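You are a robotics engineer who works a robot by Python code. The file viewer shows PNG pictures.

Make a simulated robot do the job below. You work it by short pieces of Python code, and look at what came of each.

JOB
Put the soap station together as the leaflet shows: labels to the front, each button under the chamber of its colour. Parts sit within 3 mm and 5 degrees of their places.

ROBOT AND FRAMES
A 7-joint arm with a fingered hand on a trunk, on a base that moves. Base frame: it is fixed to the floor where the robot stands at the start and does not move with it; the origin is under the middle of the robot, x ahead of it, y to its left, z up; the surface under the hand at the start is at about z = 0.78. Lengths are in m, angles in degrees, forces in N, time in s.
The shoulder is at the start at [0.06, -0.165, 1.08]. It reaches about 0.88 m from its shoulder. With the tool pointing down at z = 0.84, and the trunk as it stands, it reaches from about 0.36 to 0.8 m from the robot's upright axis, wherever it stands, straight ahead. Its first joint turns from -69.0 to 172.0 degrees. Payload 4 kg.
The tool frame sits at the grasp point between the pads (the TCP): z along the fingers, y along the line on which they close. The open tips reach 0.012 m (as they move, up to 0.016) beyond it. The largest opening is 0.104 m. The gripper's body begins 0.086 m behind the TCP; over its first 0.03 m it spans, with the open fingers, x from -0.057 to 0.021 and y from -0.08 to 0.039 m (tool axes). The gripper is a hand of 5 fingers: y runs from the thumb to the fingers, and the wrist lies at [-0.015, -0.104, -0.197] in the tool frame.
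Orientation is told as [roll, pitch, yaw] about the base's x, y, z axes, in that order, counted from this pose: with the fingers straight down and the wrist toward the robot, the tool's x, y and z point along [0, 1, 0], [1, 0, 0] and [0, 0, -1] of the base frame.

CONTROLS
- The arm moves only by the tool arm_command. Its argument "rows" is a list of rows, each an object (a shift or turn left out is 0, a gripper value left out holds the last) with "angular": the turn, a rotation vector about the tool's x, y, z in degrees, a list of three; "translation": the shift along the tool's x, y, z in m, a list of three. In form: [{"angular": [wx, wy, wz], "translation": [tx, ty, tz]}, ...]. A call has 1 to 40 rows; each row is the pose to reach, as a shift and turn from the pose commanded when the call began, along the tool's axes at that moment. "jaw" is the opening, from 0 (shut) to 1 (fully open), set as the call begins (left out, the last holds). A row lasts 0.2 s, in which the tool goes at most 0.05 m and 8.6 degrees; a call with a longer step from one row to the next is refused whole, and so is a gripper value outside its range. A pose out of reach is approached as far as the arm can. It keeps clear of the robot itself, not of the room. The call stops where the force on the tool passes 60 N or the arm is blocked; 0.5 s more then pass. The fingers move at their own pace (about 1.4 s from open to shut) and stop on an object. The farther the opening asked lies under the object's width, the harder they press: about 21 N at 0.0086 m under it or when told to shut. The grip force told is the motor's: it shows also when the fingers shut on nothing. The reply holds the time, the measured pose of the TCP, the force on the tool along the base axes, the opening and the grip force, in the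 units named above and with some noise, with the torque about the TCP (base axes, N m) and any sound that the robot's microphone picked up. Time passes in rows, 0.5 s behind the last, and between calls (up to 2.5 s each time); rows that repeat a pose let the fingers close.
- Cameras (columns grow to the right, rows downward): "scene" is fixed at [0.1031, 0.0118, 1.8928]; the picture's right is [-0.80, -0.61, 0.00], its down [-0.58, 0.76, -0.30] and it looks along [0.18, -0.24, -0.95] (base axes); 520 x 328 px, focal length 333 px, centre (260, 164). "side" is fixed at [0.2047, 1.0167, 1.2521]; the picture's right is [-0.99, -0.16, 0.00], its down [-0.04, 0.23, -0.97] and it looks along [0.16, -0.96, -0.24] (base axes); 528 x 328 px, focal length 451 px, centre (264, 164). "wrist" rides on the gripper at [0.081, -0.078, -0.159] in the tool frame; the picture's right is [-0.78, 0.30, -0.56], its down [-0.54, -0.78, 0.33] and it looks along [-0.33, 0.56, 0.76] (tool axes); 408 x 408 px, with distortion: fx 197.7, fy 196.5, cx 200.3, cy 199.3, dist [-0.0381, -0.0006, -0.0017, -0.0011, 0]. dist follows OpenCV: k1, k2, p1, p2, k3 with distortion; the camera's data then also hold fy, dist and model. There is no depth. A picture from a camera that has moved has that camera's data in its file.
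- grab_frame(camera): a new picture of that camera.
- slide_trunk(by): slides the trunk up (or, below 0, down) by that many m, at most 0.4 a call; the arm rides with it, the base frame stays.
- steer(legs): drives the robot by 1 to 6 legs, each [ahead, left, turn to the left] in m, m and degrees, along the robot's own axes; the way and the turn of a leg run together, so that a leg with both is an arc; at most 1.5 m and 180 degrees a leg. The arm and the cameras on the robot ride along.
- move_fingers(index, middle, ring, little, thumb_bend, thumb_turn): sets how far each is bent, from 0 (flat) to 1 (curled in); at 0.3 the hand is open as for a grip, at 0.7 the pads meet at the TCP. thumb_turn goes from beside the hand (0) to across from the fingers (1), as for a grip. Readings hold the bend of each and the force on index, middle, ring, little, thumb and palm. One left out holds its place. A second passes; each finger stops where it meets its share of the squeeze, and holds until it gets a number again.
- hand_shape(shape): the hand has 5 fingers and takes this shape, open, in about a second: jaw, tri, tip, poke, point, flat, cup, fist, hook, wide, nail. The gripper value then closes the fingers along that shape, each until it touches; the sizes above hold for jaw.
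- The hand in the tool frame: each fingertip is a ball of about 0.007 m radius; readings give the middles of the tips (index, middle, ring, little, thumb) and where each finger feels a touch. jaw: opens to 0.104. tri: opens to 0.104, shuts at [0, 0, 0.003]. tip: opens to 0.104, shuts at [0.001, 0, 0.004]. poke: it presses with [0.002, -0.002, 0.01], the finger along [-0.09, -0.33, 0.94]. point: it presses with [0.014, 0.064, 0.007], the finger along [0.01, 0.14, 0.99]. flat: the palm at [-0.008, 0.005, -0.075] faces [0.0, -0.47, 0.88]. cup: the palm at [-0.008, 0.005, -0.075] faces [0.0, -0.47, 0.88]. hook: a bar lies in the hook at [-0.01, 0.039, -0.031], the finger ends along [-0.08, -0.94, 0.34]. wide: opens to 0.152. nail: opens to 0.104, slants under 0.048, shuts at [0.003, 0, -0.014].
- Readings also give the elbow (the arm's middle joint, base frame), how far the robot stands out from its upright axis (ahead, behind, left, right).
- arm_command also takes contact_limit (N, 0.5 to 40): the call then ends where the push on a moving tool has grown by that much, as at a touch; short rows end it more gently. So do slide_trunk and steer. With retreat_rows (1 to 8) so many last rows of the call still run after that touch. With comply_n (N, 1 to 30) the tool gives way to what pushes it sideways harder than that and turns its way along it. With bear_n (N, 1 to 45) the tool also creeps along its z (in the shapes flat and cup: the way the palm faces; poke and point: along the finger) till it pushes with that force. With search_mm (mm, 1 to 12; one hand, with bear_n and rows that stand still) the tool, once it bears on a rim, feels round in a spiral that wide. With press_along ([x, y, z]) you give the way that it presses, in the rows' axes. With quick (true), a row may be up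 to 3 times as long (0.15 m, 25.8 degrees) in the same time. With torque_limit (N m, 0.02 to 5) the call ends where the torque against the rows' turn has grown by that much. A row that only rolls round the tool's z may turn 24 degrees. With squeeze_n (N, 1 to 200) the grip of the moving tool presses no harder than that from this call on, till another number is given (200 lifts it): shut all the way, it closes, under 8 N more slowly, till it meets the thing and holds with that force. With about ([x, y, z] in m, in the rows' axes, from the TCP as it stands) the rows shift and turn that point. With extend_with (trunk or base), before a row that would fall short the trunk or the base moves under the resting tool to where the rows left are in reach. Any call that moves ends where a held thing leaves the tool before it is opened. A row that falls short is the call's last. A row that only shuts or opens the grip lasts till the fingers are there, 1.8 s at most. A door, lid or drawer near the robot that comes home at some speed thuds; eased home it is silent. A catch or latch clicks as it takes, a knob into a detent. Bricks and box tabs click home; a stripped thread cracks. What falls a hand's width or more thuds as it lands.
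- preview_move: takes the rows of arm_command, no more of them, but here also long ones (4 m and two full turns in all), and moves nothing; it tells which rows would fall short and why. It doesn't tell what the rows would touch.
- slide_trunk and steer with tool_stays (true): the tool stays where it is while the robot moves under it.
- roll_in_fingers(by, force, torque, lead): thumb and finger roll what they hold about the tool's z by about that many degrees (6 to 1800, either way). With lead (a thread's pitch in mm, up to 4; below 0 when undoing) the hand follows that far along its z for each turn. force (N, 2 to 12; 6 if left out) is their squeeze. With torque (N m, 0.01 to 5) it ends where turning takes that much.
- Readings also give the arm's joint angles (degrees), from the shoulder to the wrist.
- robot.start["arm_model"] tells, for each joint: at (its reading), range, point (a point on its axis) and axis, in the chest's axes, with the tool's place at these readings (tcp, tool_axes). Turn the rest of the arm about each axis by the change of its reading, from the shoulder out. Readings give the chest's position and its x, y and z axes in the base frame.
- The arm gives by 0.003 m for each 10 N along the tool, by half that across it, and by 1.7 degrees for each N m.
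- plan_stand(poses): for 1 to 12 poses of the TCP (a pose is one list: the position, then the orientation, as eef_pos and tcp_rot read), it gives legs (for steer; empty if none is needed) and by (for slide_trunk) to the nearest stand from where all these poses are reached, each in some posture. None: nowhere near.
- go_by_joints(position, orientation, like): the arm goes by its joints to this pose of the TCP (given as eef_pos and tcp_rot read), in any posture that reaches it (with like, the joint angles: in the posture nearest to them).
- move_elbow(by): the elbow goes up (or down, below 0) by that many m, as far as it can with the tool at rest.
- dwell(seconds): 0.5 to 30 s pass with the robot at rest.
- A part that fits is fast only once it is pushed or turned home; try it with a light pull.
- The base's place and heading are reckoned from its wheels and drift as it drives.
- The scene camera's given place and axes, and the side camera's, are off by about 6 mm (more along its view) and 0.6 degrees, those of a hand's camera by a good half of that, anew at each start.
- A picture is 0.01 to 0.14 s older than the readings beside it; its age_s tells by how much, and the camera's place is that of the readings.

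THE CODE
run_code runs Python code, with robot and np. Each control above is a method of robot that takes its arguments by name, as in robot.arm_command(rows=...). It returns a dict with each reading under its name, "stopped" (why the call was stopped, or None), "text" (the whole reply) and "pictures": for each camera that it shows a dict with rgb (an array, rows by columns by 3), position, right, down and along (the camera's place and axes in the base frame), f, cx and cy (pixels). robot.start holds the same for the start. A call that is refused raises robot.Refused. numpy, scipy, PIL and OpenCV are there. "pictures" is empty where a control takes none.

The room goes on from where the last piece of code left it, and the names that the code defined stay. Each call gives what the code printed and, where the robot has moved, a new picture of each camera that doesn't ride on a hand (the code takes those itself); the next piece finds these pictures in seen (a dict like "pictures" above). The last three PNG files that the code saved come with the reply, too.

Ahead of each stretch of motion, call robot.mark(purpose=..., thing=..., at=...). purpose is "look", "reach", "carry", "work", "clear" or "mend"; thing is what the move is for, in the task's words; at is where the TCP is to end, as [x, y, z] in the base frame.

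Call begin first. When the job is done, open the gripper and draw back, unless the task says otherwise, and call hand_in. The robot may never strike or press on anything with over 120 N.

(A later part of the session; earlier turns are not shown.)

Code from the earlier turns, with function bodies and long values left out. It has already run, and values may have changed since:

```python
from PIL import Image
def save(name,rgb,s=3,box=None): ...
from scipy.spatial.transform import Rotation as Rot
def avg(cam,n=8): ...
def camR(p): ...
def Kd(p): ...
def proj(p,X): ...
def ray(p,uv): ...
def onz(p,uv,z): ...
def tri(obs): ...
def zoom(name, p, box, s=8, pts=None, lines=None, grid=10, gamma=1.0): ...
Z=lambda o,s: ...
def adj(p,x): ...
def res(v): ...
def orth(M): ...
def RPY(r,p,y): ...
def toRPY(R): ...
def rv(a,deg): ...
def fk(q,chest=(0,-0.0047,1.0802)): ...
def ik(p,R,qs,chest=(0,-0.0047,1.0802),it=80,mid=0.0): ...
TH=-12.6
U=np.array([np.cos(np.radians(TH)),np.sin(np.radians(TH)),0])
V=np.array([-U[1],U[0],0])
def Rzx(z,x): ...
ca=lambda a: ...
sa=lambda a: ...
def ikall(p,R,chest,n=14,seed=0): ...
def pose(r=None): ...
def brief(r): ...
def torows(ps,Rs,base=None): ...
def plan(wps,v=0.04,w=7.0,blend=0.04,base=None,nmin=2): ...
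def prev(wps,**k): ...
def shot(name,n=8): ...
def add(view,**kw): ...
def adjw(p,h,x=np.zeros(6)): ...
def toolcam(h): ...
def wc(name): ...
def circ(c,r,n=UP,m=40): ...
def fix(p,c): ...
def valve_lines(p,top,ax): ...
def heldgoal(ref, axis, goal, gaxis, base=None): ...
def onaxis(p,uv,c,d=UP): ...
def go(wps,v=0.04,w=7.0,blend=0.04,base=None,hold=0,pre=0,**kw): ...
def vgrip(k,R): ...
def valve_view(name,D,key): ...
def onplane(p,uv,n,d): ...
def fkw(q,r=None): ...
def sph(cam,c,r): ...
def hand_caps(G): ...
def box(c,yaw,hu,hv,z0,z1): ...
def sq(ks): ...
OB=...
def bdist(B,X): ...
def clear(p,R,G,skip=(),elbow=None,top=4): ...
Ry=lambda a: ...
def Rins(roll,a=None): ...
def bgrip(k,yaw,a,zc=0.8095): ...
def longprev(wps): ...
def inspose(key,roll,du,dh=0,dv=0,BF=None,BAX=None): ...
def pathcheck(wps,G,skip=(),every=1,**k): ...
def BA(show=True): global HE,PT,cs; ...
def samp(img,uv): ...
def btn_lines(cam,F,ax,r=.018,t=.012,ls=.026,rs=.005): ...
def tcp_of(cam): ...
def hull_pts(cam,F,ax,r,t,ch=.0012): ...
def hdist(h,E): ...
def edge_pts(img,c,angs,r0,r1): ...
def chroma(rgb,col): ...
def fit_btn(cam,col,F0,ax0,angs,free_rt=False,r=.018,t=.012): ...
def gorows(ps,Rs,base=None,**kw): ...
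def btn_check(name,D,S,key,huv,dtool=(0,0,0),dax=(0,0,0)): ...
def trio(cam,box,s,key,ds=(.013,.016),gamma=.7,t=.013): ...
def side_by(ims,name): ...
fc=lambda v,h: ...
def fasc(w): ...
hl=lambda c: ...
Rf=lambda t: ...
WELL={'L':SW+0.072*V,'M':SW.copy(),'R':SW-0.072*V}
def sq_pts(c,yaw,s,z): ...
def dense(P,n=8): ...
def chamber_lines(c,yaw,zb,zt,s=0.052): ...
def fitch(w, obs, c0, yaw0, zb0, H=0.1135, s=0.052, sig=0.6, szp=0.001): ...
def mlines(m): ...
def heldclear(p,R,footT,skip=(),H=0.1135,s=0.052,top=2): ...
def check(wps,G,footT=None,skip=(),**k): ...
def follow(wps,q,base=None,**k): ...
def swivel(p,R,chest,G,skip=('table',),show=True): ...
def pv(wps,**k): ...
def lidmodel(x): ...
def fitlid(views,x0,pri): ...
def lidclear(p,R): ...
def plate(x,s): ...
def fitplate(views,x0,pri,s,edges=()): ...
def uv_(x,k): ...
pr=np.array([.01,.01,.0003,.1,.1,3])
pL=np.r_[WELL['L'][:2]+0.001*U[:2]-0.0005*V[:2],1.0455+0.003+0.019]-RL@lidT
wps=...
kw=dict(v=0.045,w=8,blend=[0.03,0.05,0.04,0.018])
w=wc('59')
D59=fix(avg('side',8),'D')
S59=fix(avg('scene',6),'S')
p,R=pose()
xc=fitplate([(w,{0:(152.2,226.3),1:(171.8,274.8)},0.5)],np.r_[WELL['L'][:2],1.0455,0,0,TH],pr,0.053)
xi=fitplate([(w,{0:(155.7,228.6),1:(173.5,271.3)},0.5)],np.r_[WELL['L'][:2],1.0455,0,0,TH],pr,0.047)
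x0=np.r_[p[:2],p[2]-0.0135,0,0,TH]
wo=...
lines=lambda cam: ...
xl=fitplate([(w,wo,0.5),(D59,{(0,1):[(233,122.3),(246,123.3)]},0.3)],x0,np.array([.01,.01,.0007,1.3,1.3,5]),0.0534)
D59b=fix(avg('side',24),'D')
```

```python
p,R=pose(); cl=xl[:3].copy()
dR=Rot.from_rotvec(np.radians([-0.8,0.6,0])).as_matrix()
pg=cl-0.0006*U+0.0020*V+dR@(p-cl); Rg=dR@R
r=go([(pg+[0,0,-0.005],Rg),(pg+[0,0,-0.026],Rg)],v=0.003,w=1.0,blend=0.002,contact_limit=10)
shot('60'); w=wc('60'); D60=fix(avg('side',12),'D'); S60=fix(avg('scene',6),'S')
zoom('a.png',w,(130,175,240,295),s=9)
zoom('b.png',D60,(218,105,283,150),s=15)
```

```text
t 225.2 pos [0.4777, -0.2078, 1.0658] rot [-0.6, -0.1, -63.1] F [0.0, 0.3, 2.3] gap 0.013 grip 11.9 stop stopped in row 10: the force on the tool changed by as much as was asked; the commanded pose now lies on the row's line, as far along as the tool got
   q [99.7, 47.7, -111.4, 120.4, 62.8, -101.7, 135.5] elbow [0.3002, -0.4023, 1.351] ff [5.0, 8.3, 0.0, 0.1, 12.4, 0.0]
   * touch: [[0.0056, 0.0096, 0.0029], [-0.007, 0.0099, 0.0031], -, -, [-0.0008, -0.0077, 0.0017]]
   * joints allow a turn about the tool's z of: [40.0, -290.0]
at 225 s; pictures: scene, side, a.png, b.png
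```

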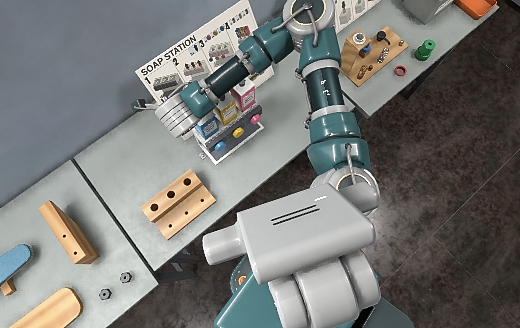

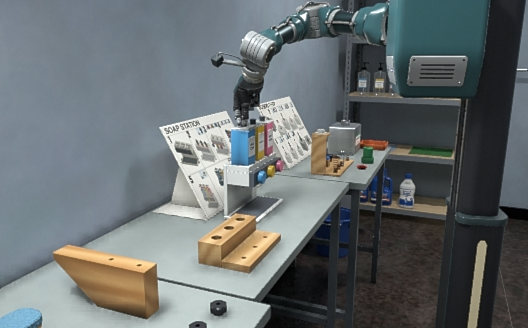

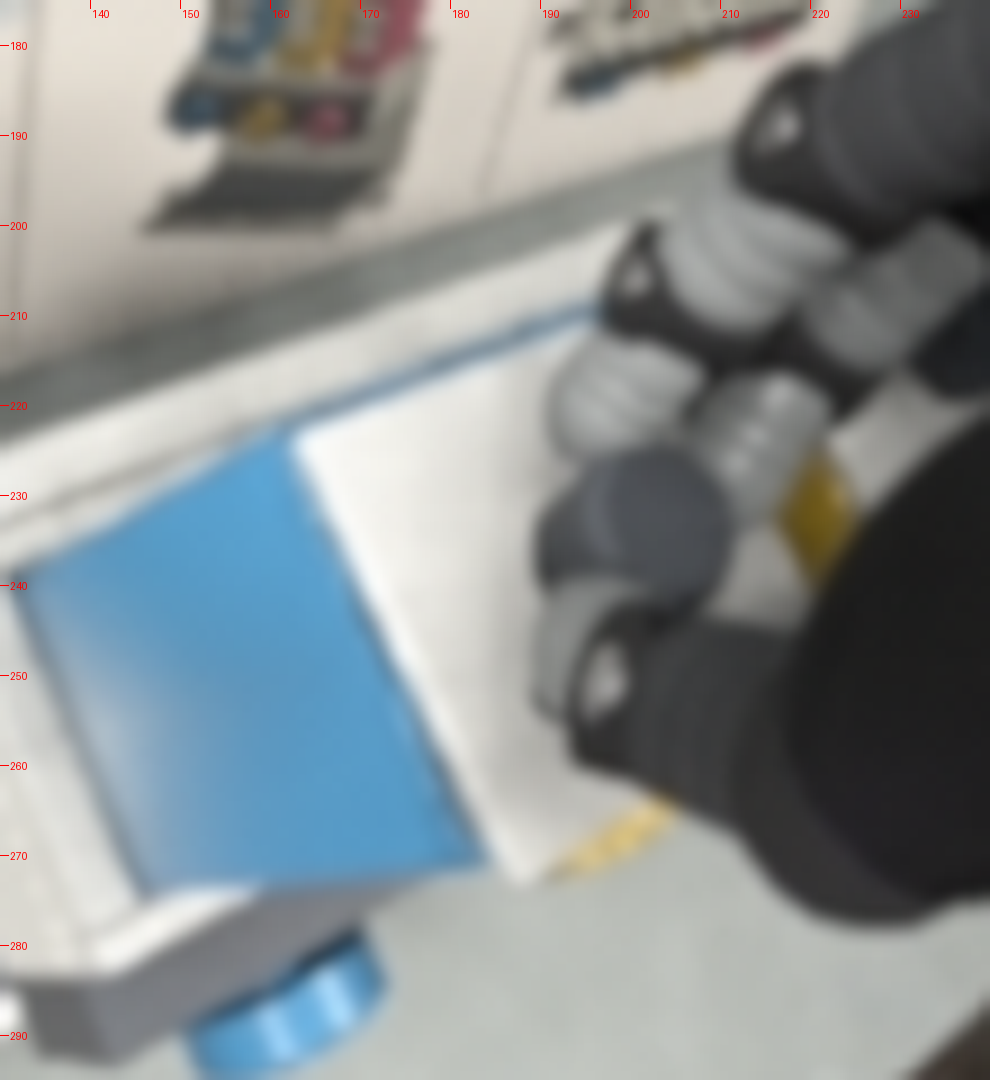

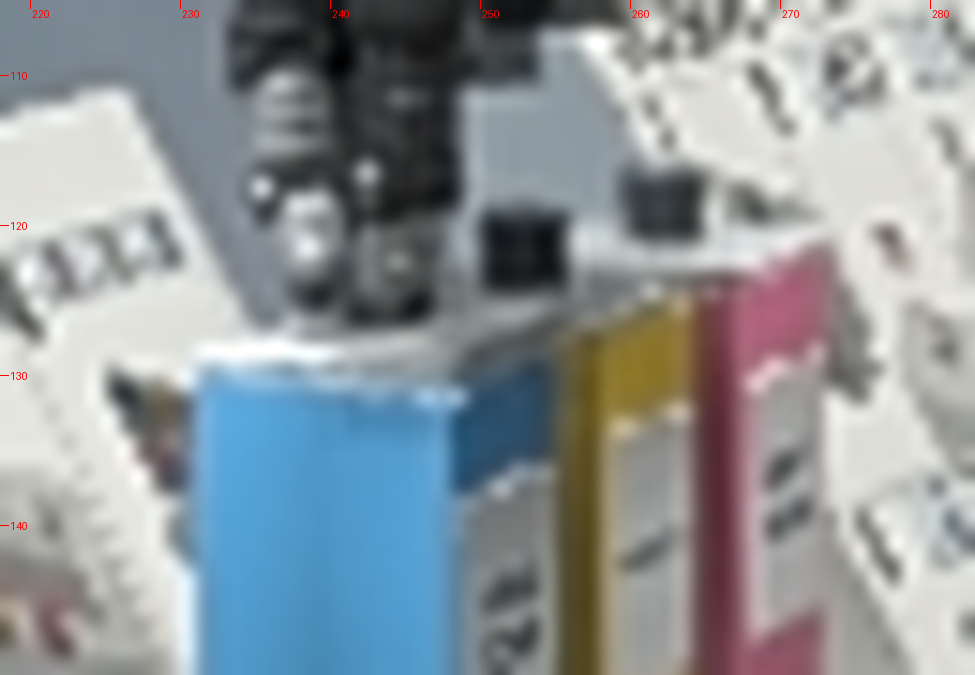

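```python
p,R=pose()
D60b=fix(avg('side',24),'D'); S60b=fix(avg('scene',16),'S')
xc=fitplate([(w,{0:(160.2,221.8),1:(182.8,270.6),(3,0):[(196,207.8)]},0.5)],np.r_[WELL['L'][:2],1.0455,0,0,TH],pr,0.053); print('blue',uv_(xc,'L'))
xf=fitplate([(w,{0:(130.7,238.3),1:(146.3,274.7)},0.5)],np.r_[WELL['L'][:2],0.9475,0,0,TH],pr,0.053); print('blue foot',uv_(xf,'L'))
x0=np.r_[p[:2],p[2]-0.0135,0,0,TH]
wo={0:(162.0,223.3),1:(188.0,273.9),(2,3):[(216.3,232),(220.3,240)],(1,2):[(202,263.7)],(3,0):[(195,211.0)],'k':(202.8,234.0)}
xl=fitplate([(w,wo,0.5),(D60b,{(0,1):[(233,128.3),(246,128.4)]},0.4)],x0,np.array([.01,.01,.001,5,5,8]),0.0534); print('lid',uv_(xl,'L'))
lines=lambda cam:[proj(cam,dense(plate(xl,0.0534)[0])),proj(cam,dense(plate(xc,0.053)[0]))]
side_by([zoom(None,w,(150,195,230,285),s=8,gamma=1.5),zoom(None,w,(150,195,230,285),s=8,gamma=1.5,lines=lines(w))],'a.png')
side_by([zoom(None,D60b,(225,116,262,141),s=18,gamma=1.2),zoom(None,D60b,(225,116,262,141),s=18,gamma=1.2,lines=lines(D60b))],'b.png')
side_by([zoom(None,S60b,(188,103,228,143),s=16),zoom(None,S60b,(188,103,228,143),s=16,lines=lines(S60b))],'c.png')
print(tcp_of(w)[0],tcp_of(wc('59'))[0])
```

```text
[  0.4769  -0.2116   1.0455   0.0007   0.0054 -12.002 ] res [ 0.7 -0.1 -0.4  0.7  0.8]
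blue [-0.7 -1.3]
[  0.478   -0.2106   0.9475   0.001    0.0003 -12.3123] res [ 0.3  0.7 -0.4 -0.6]
blue foot [ 0.1 -0. ]
[  0.4742  -0.2103   1.0529  -0.7404   5.0814 -12.2063] res [ 1.6  0.3 -0.6 -0.  -0.6 -0.1  1.3  1.6 -0.6 -0.4  0.9 -0.2]
lid [-3.6 -0.6]
[ 0.4762 -0.2094  1.0664] [ 0.4765 -0.2127  1.0799]
at 225 s; pictures: a.png, b.png, c.png
```

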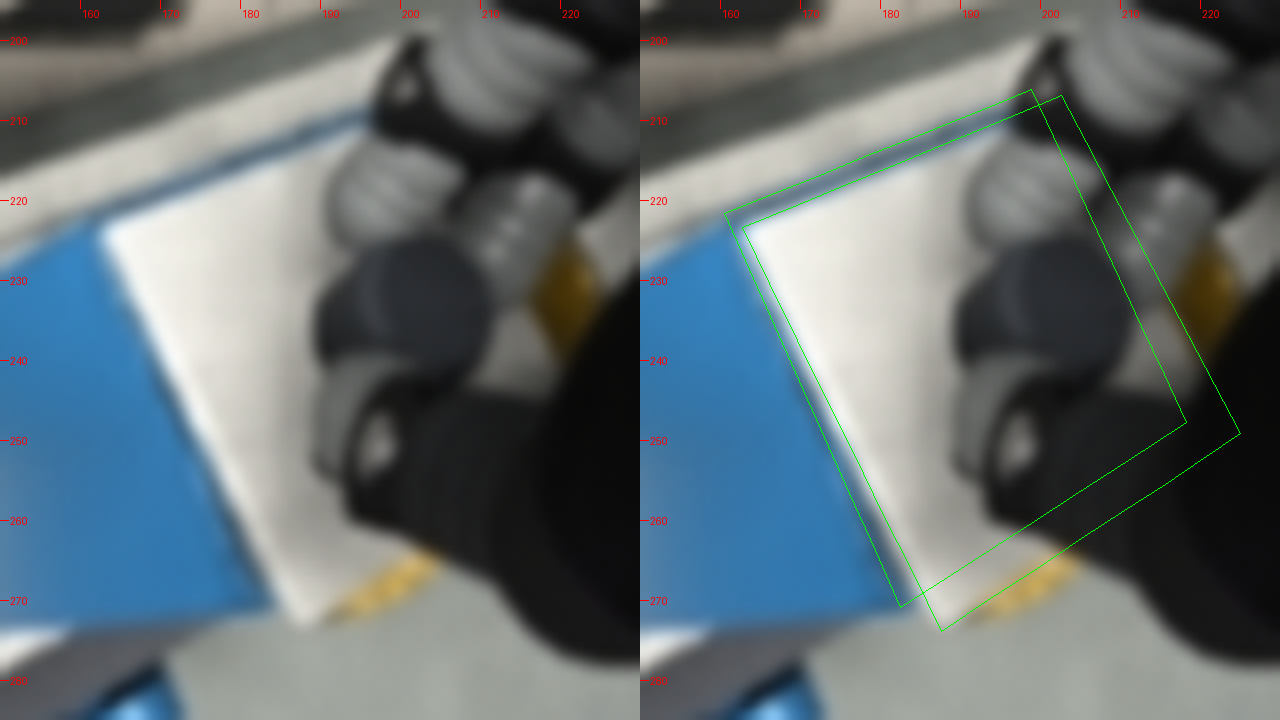

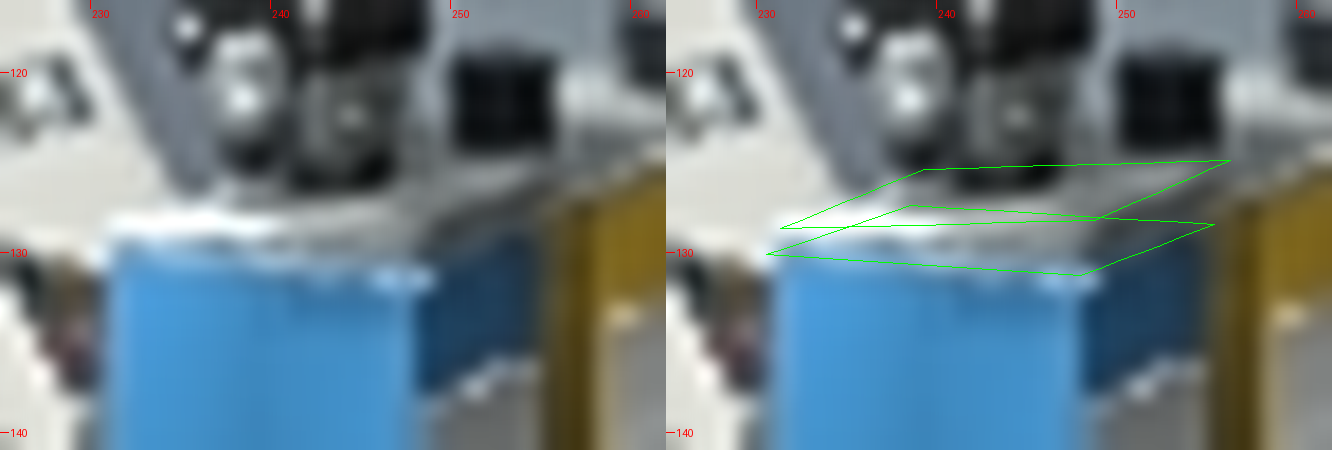

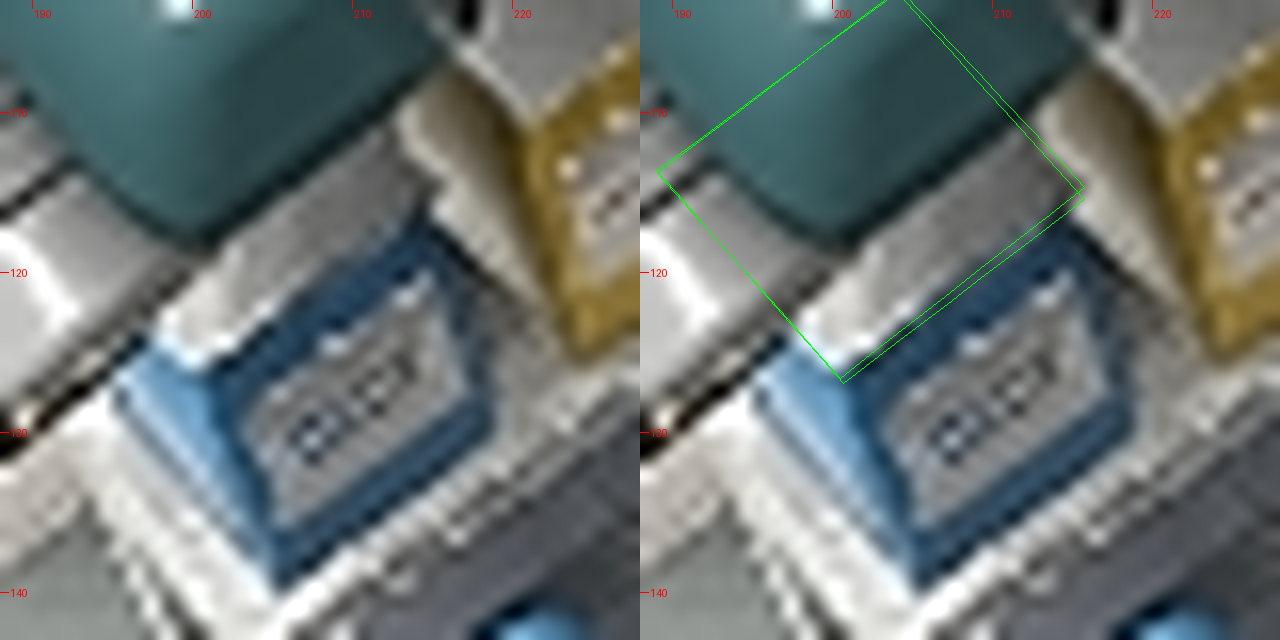

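```python
p,R=pose(); cl=p-np.array([0.001,0,0.0135])
dR=rv(V,-3.5)
pg=cl+0.0027*U-0.0003*V+dR@(p-cl); Rg=dR@R
robot.mark(purpose='mend',thing='lid',at=[float(pg[0]),float(pg[1]),1.0625])
ps=np.array([p+0.5*(pg-p)+[0,0,0.0018],pg+[0,0,0.002],pg+[0,0,0.0005]]+[pg-[0,0,0.002*i] for i in range(1,6)])
Rs=[rv(V,-1.7)@R]+[Rg]*7
r=gorows(ps,Rs,contact_limit=13)
shot('61'); w=wc('61'); D61=fix(avg('side',16),'D'); S61=fix(avg('scene',6),'S')
zoom('a.png',w,(130,175,240,295),s=9)
zoom('b.png',D61,(218,105,283,150),s=15)
```

```text
t 227.6 pos [0.4801, -0.21, 1.0611] rot [2.0, -2.6, -63.2] F [-0.6, 0.1, 3.7] gap 0.0133 grip 12.4 stop stopped in row 8: the force on the tool changed by as much as was asked; the commanded pose now lies on the row's line, as far along as the tool got
   q [98.7, 47.8, -112.1, 122.0, 58.6, -102.2, 138.5] elbow [0.297, -0.404, 1.3459] ff [4.8, 7.5, 0.0, 0.0, 12.4, 0.0]
   * touch: [[0.0053, 0.0082, 0.0031], [-0.0066, 0.0087, 0.0029], -, -, [-0.0009, -0.0087, 0.0031]]
   * joints allow a turn about the tool's z of: [40.0, -290.0]
   * heard: snap
at 228 s; pictures: scene, side, a.png, b.png
```

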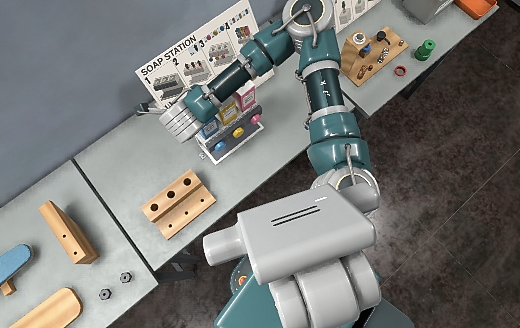

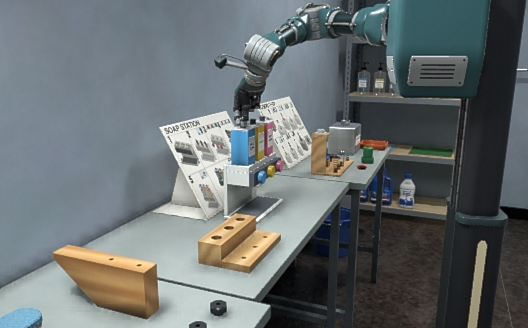

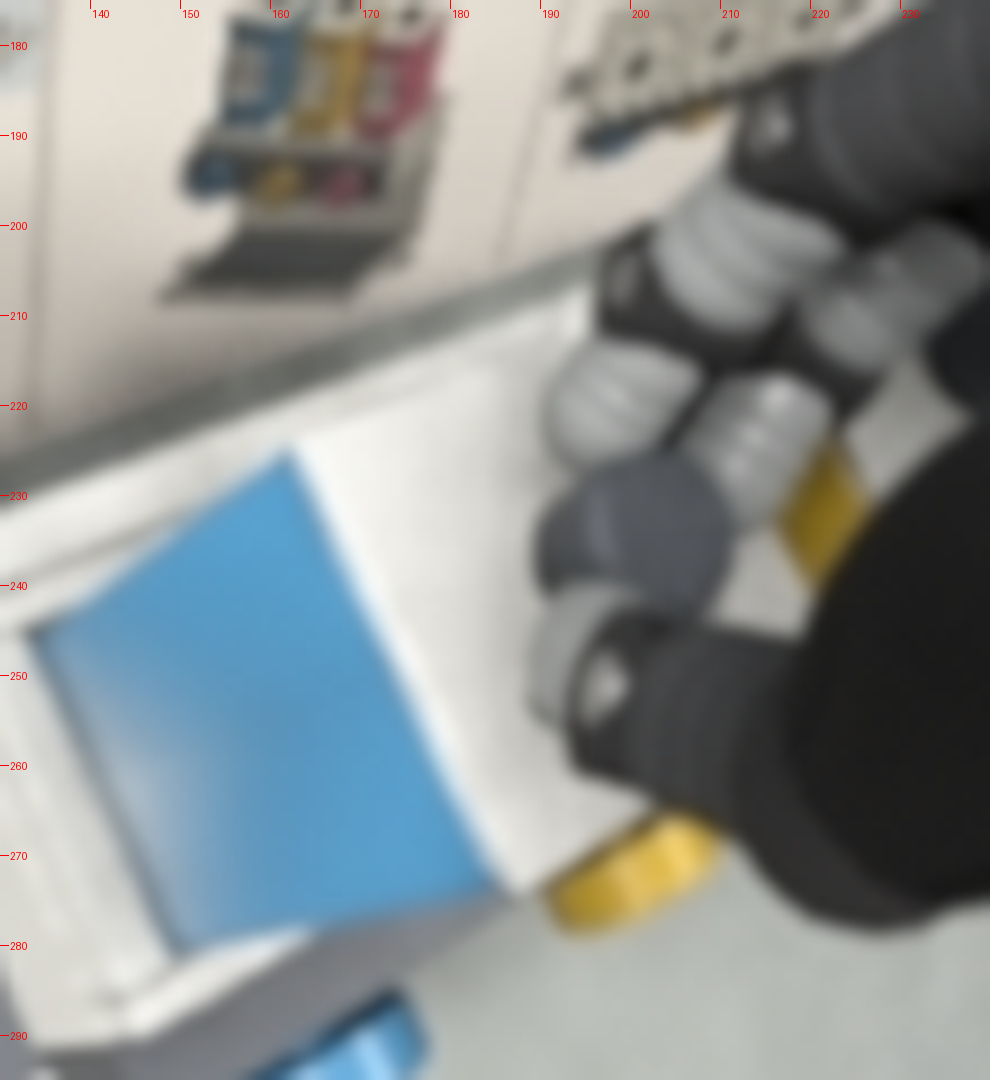

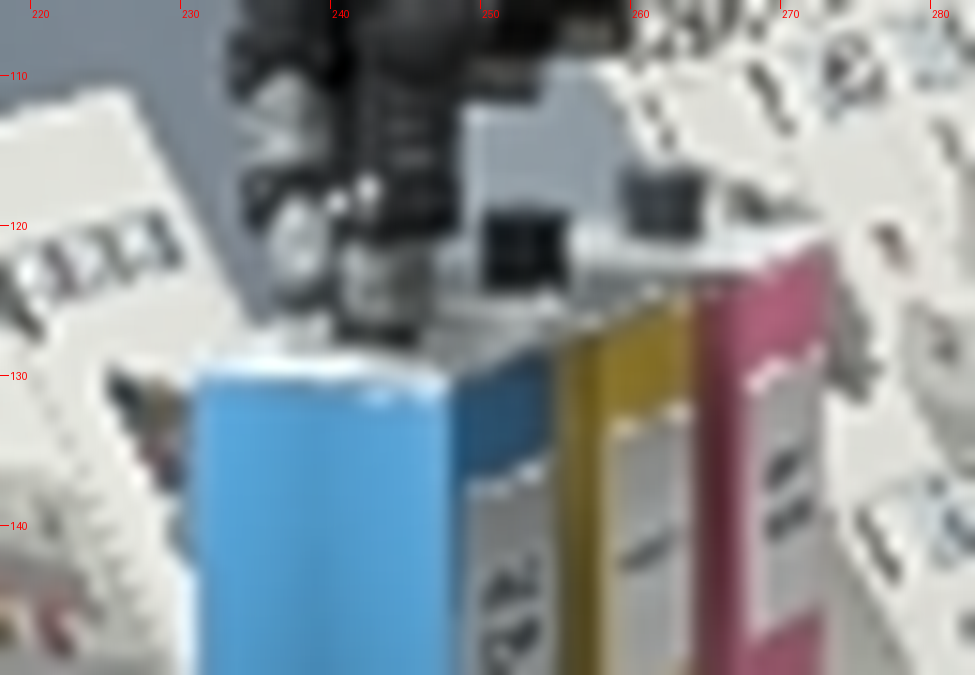

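```python
OB['lidL']=box(WELL['L'],TH,0.027,0.027,1.04,1.049); OB['knobL']=box(WELL['L'],TH,0.01,0.01,1.04,1.063)
p,R=pose()
wps=[(p+[0,0,0.05],R),([0.40,-0.31,1.135],RPY(0,0,-35)),([0.33,-0.42,1.14],RPY(0,0,-15))]
kw=dict(v=0.045,w=8,blend=[0.015,0.06])
check(wps,0.04,None,**kw)
ps,Rs=plan(wps,**kw)
t=robot.preview_move(rows=torows(ps,Rs))['text']
if t.startswith('every row'):
    robot.mark(purpose='clear',thing='lid',at=[0.33,-0.42,1.14])
    ps=np.vstack([p,ps]); Rs=np.concatenate([[R],Rs])
    r=gorows(ps,Rs,jaw=0.45)
    shot('62',12); w=wc('62'); D62=fix(avg('side',24),'D'); S62=fix(avg('scene',24),'S')
    zoom('a.png',w,(0,0,408,408),s=2.6,grid=50)
    zoom('b.png',D62,(205,100,305,235),s=8)
    zoom('c.png',S62,(175,65,285,175),s=9)
```

```text
0 [ 0.48  -0.21   1.078] -63 [  98.   49. -108.  122.   59. -104.  136.] 0.0 0.354 [(9.4, 'th1', 'knobL')] 
1 [ 0.476 -0.215  1.11 ] -63 [  99.   51. -104.  124.   62. -108.  133.] 0.0 0.346 [(36.3, 'th1', 'knobL')] 
2 [ 0.458 -0.238  1.118] -55 [  99.   60. -102.  130.   58. -105.  123.] 0.0 0.317 [(44.9, 'mid1', 'knobM')] 
3 [ 0.436 -0.265  1.124] -48 [  98.   70.  -99.  135.   55. -101.  110.] 0.0 0.29 [(50.9, 'mid1', 'knobM')] 
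4 [ 0.415 -0.292  1.13 ] -40 [ 96.  80. -94. 139.  55. -95.  97.] 0.0 0.271 [(58.4, 'idx1', 'knobM')] 
5 [ 0.393 -0.322  1.134] -33 [ 93.  92. -90. 140.  56. -86.  82.] 0.0 0.262 [(63.1, 'idx1', 'knobR')] 
6 [ 0.369 -0.358  1.137] -26 [ 89. 104. -85. 140.  60. -76.  67.] 0.0 0.263 [(72.1, 'idx1', 'knobR')] 
7 [ 0.35  -0.389  1.139] -21 [ 85. 113. -83. 138.  65. -66.  52.] 0.0 0.274 [(87.6, 'idx1', 'lidR')] 
8 [ 0.337 -0.41   1.14 ] -17 [ 82. 118. -81. 136.  71. -60.  42.] 0.0 0.286 [(99.1, 'idx1', 'lidR')] 
9 [ 0.33 -0.42  1.14] -15 [ 80. 120. -80. 134.  74. -56.  36.] 0.0 0.293 [(106.2, 'idx1', 'lidR')] 
every row is in reach
fingertips at the last pose, as now bent (base frame): [[0.342, -0.414, 1.137], [0.339, -0.432, 1.137], [0.318, -0.443, 1.205], [0.313, -0.454, 1.21], [0.315, -0.416, 1.137]]
t 232.0 pos [0.3293, -0.4199, 1.1397] rot [0.3, -0.1, -14.9] F [-1.2, 0.4, 1.3] gap 0.0468 grip 0.0 stop None
   q [115.2, 119.9, -100.9, 135.1, 70.2, -74.5, 31.1] elbow [-0.0751, -0.4679, 1.2456] ff [0.1, 0.1, 0.0, 0.1, 0.0, 0.0]
   * joints allow a turn about the tool's z of: [70.0, -180.0]
at 232 s; pictures: scene, side, a.png, b.png, c.png
```

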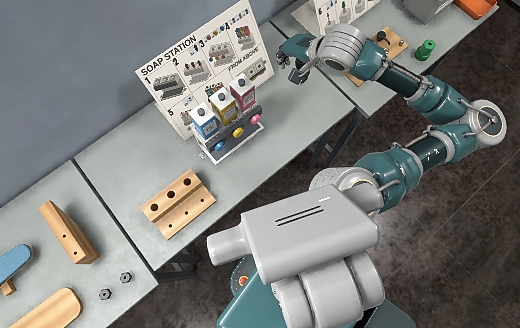

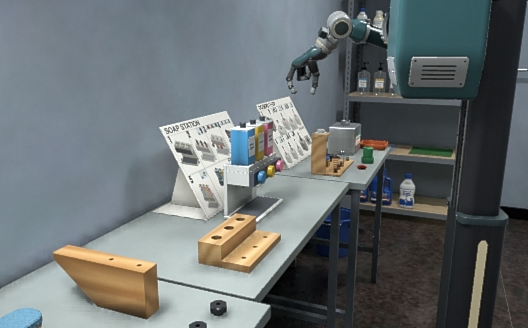

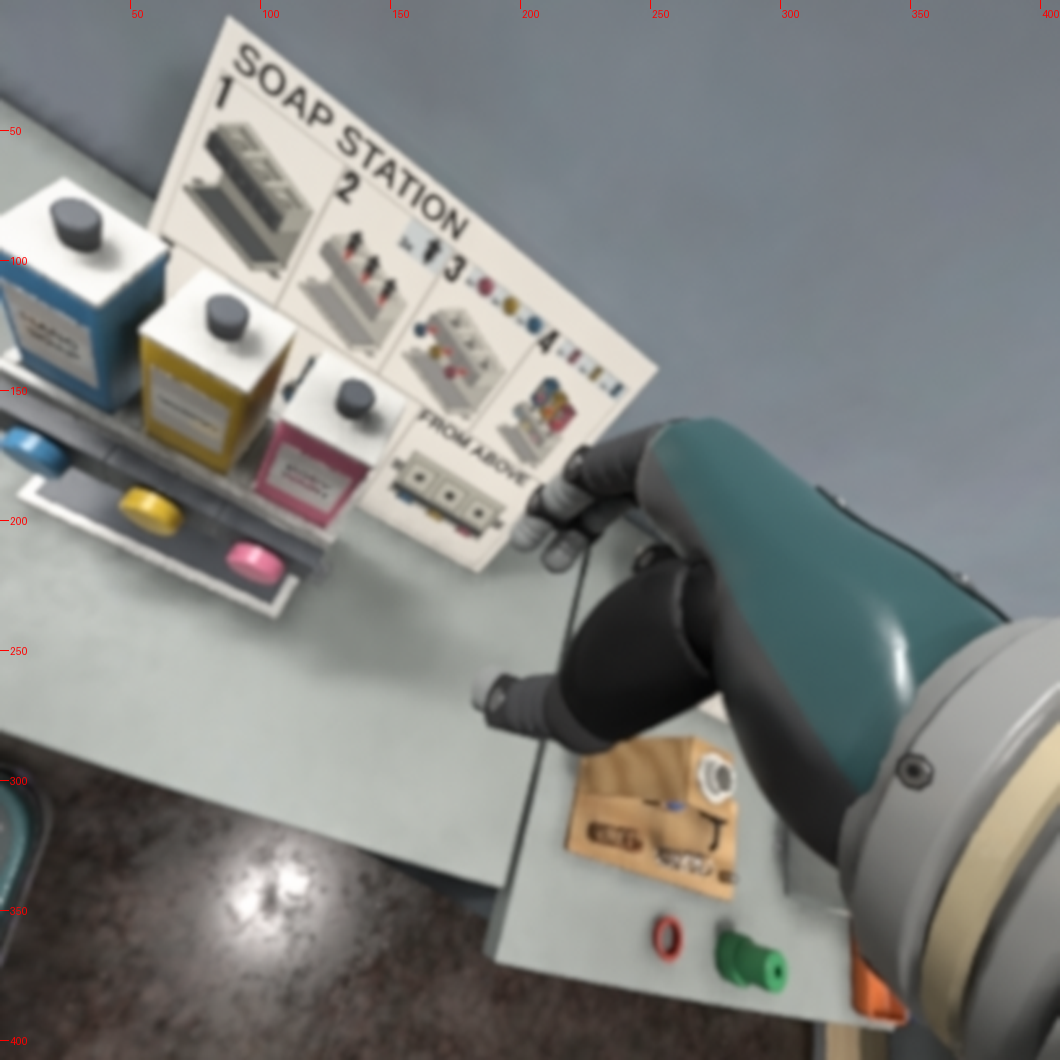

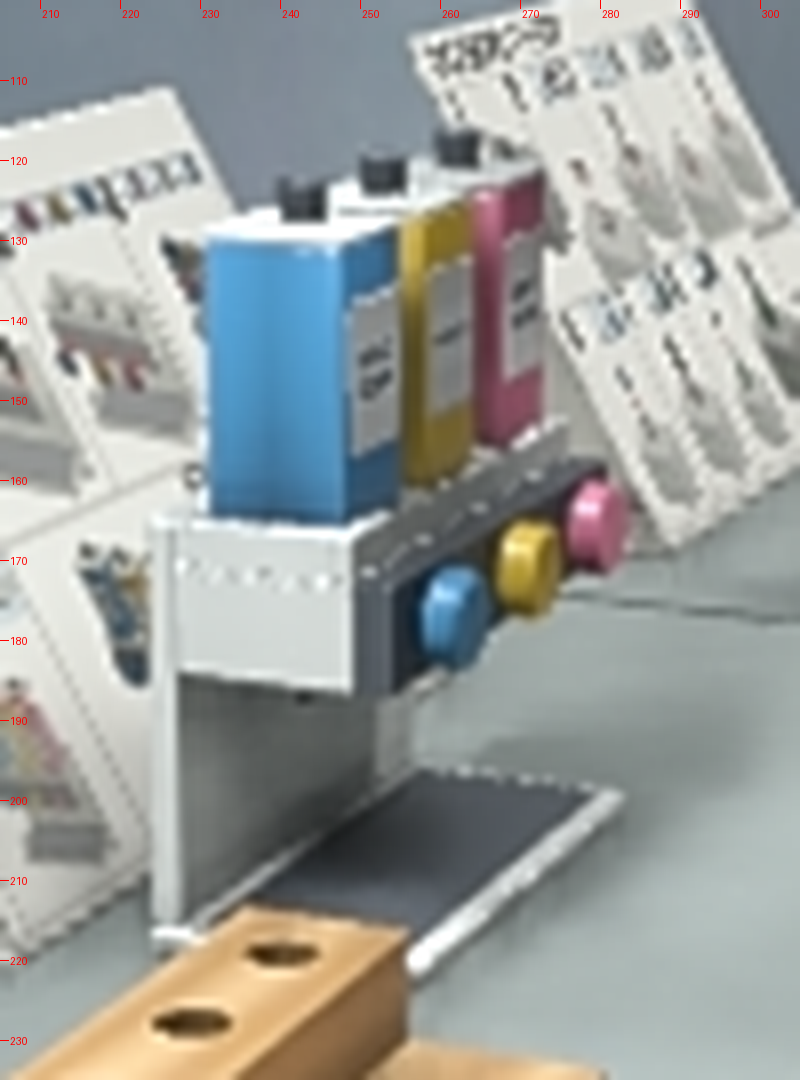

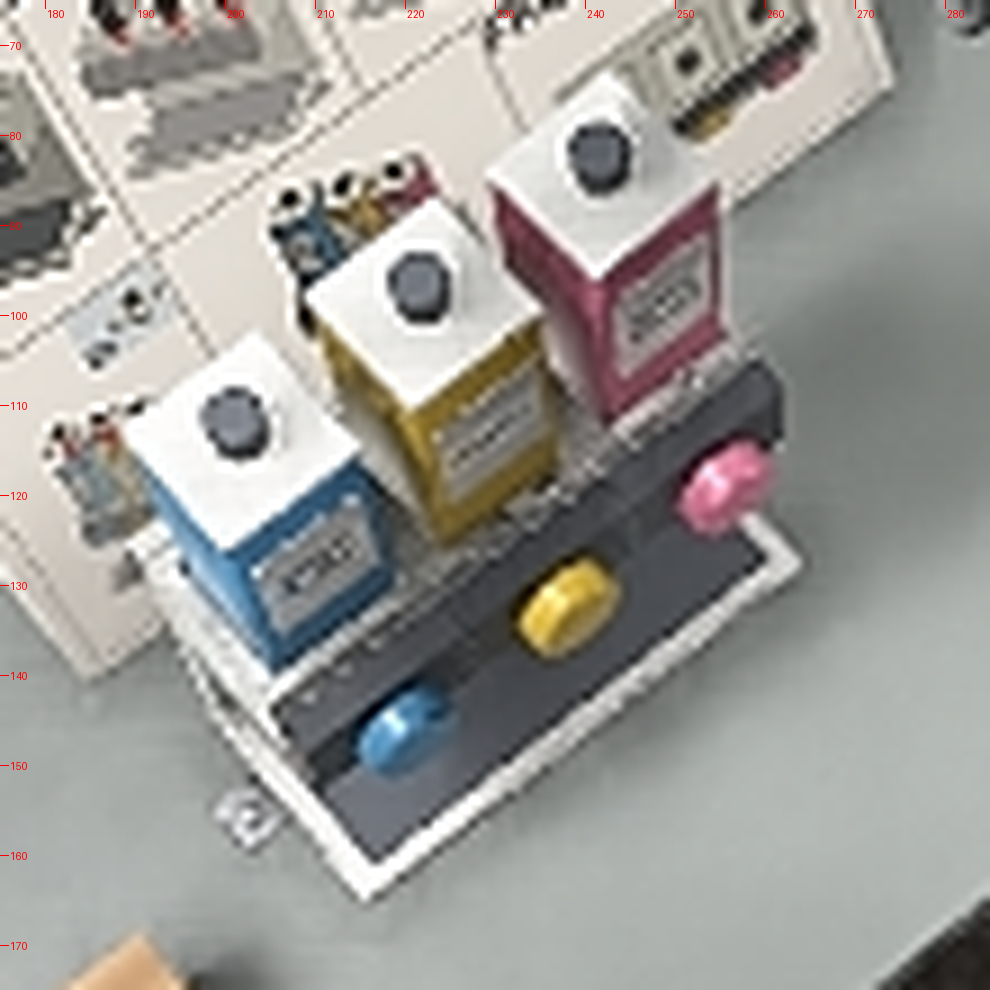

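```python
L=[]
for k in 'LMR': L+=lidmodel(np.r_[WELL[k][:2],1.0487,TH,0.0534,0.0135,0.0095])[2][:2]
zoom('a.png',w,(0,60,170,225),s=6.5,lines=[proj(w,l) for l in L])
side_by([zoom(None,D62,(225,108,280,143),s=12,lines=[proj(D62,l) for l in L]),zoom(None,S62,(182,68,260,132),s=8,lines=[proj(S62,l) for l in L])],'b.png')
s0=robot.start['pictures']
A=np.vstack([np.hstack([np.asarray(s0['scene']['rgb'],float),np.asarray(S62['rgb'],float)]),np.hstack([np.asarray(s0['side']['rgb'],float)[:,:520],np.asarray(D62['rgb'],float)[:,:520]])])
Image.fromarray(np.clip(A,0,255).astype(np.uint8)).resize((1560,984),Image.LANCZOS).save('c.png')
```

```text
at 232 s; pictures: a.png, b.png, c.png
```

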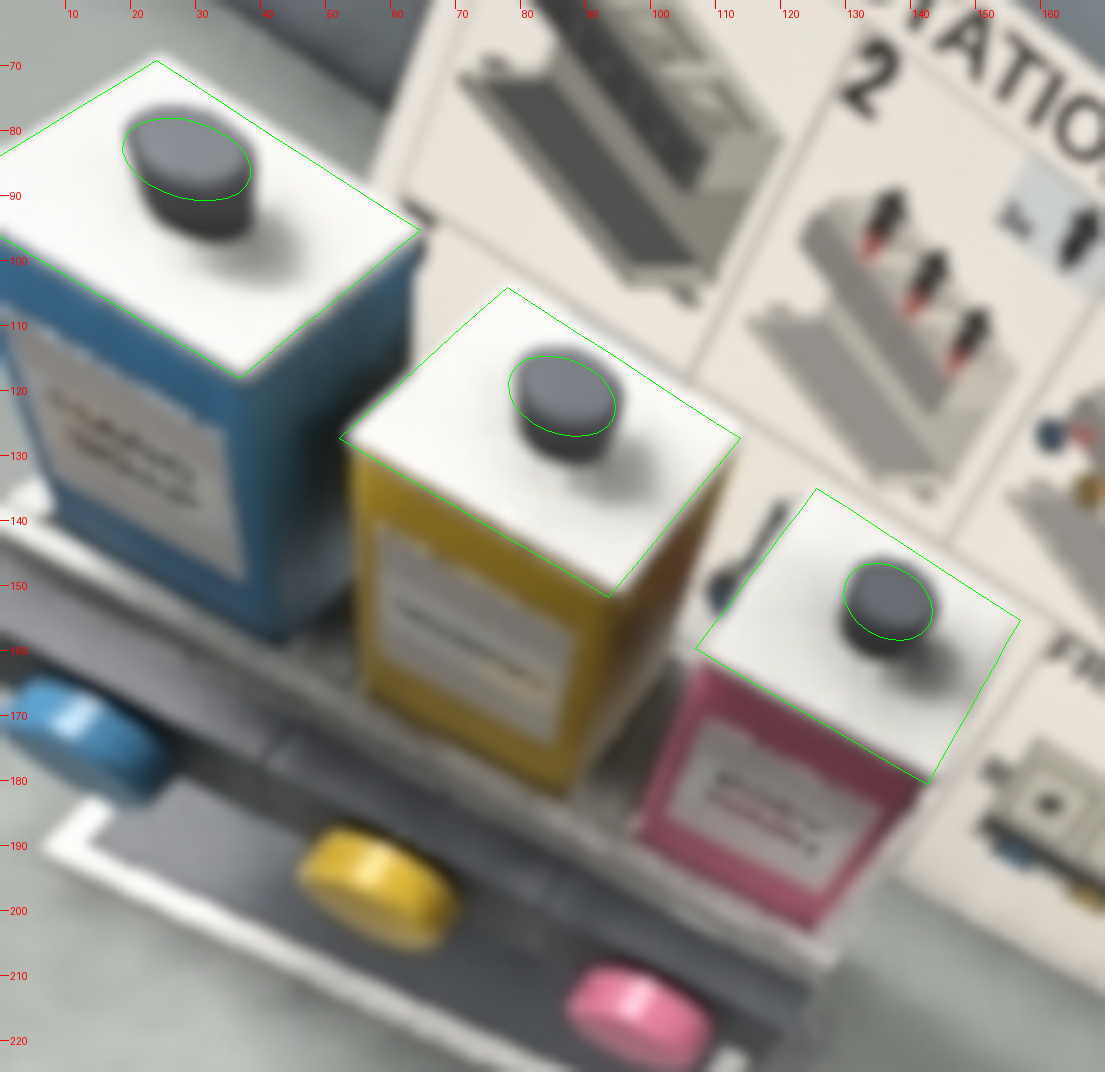

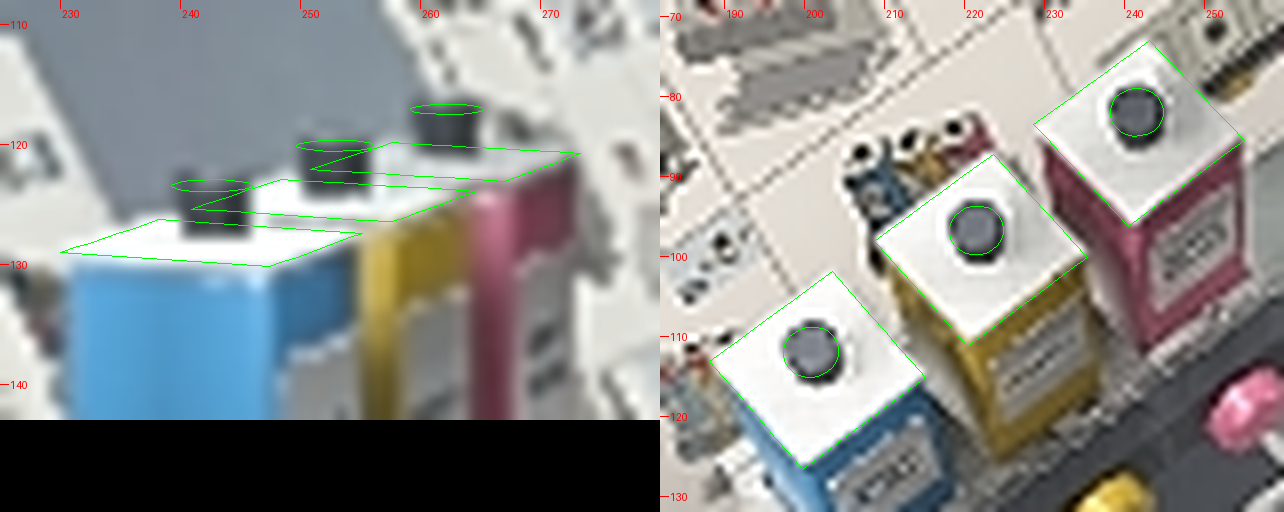

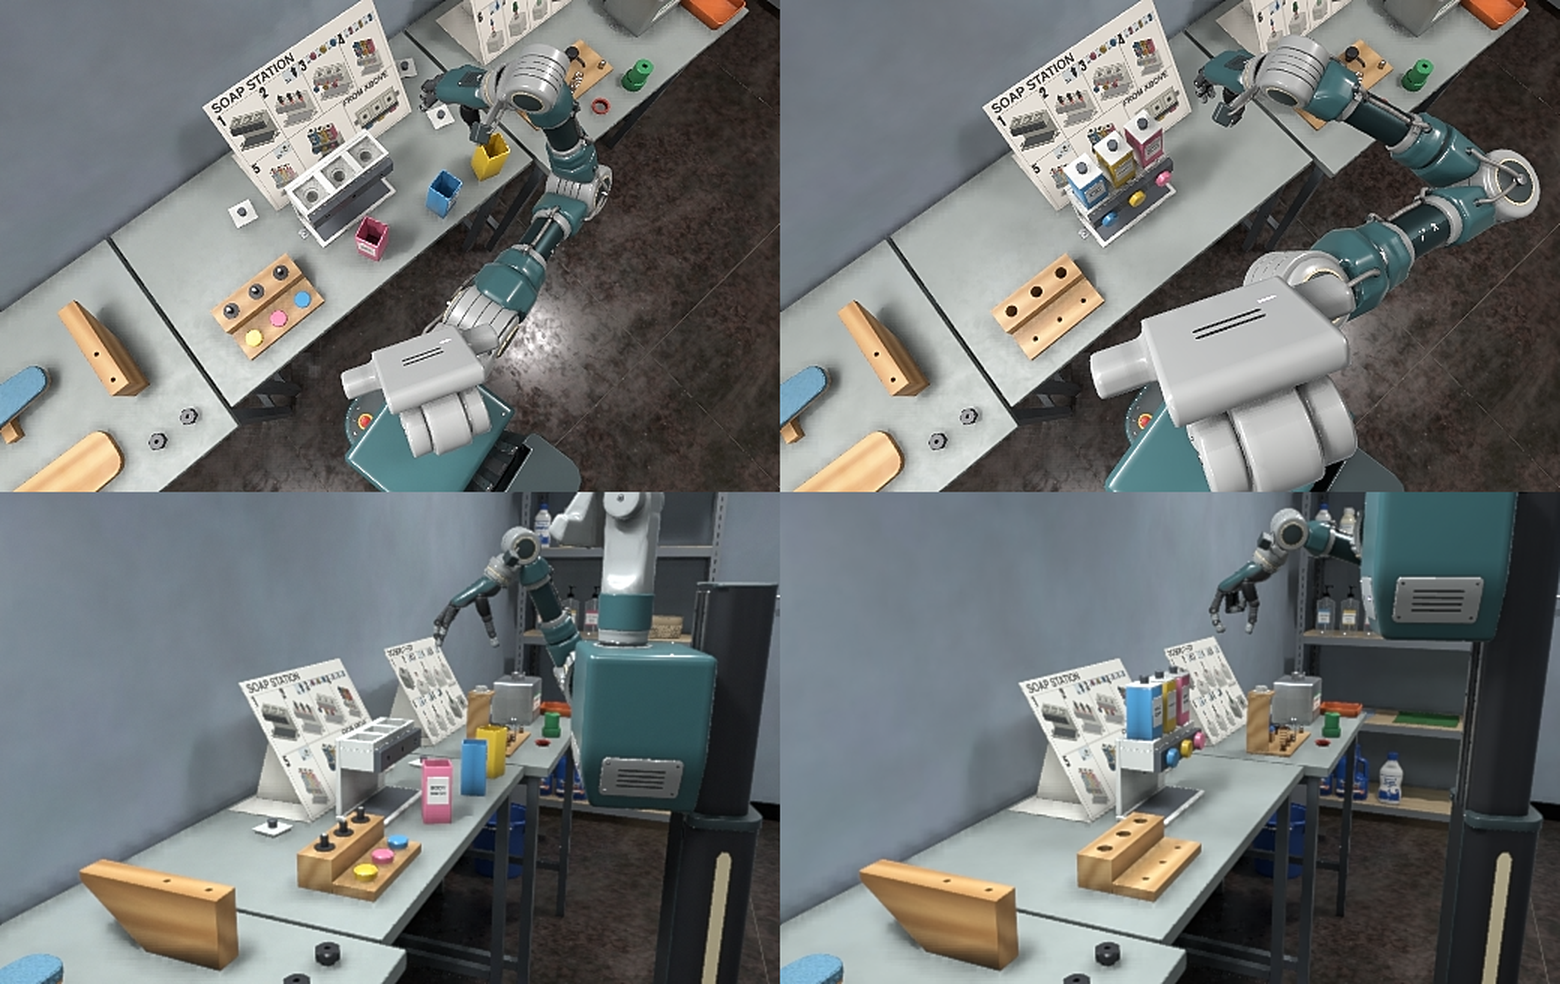

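Request:
hand_in()

```text
Handed in.
```

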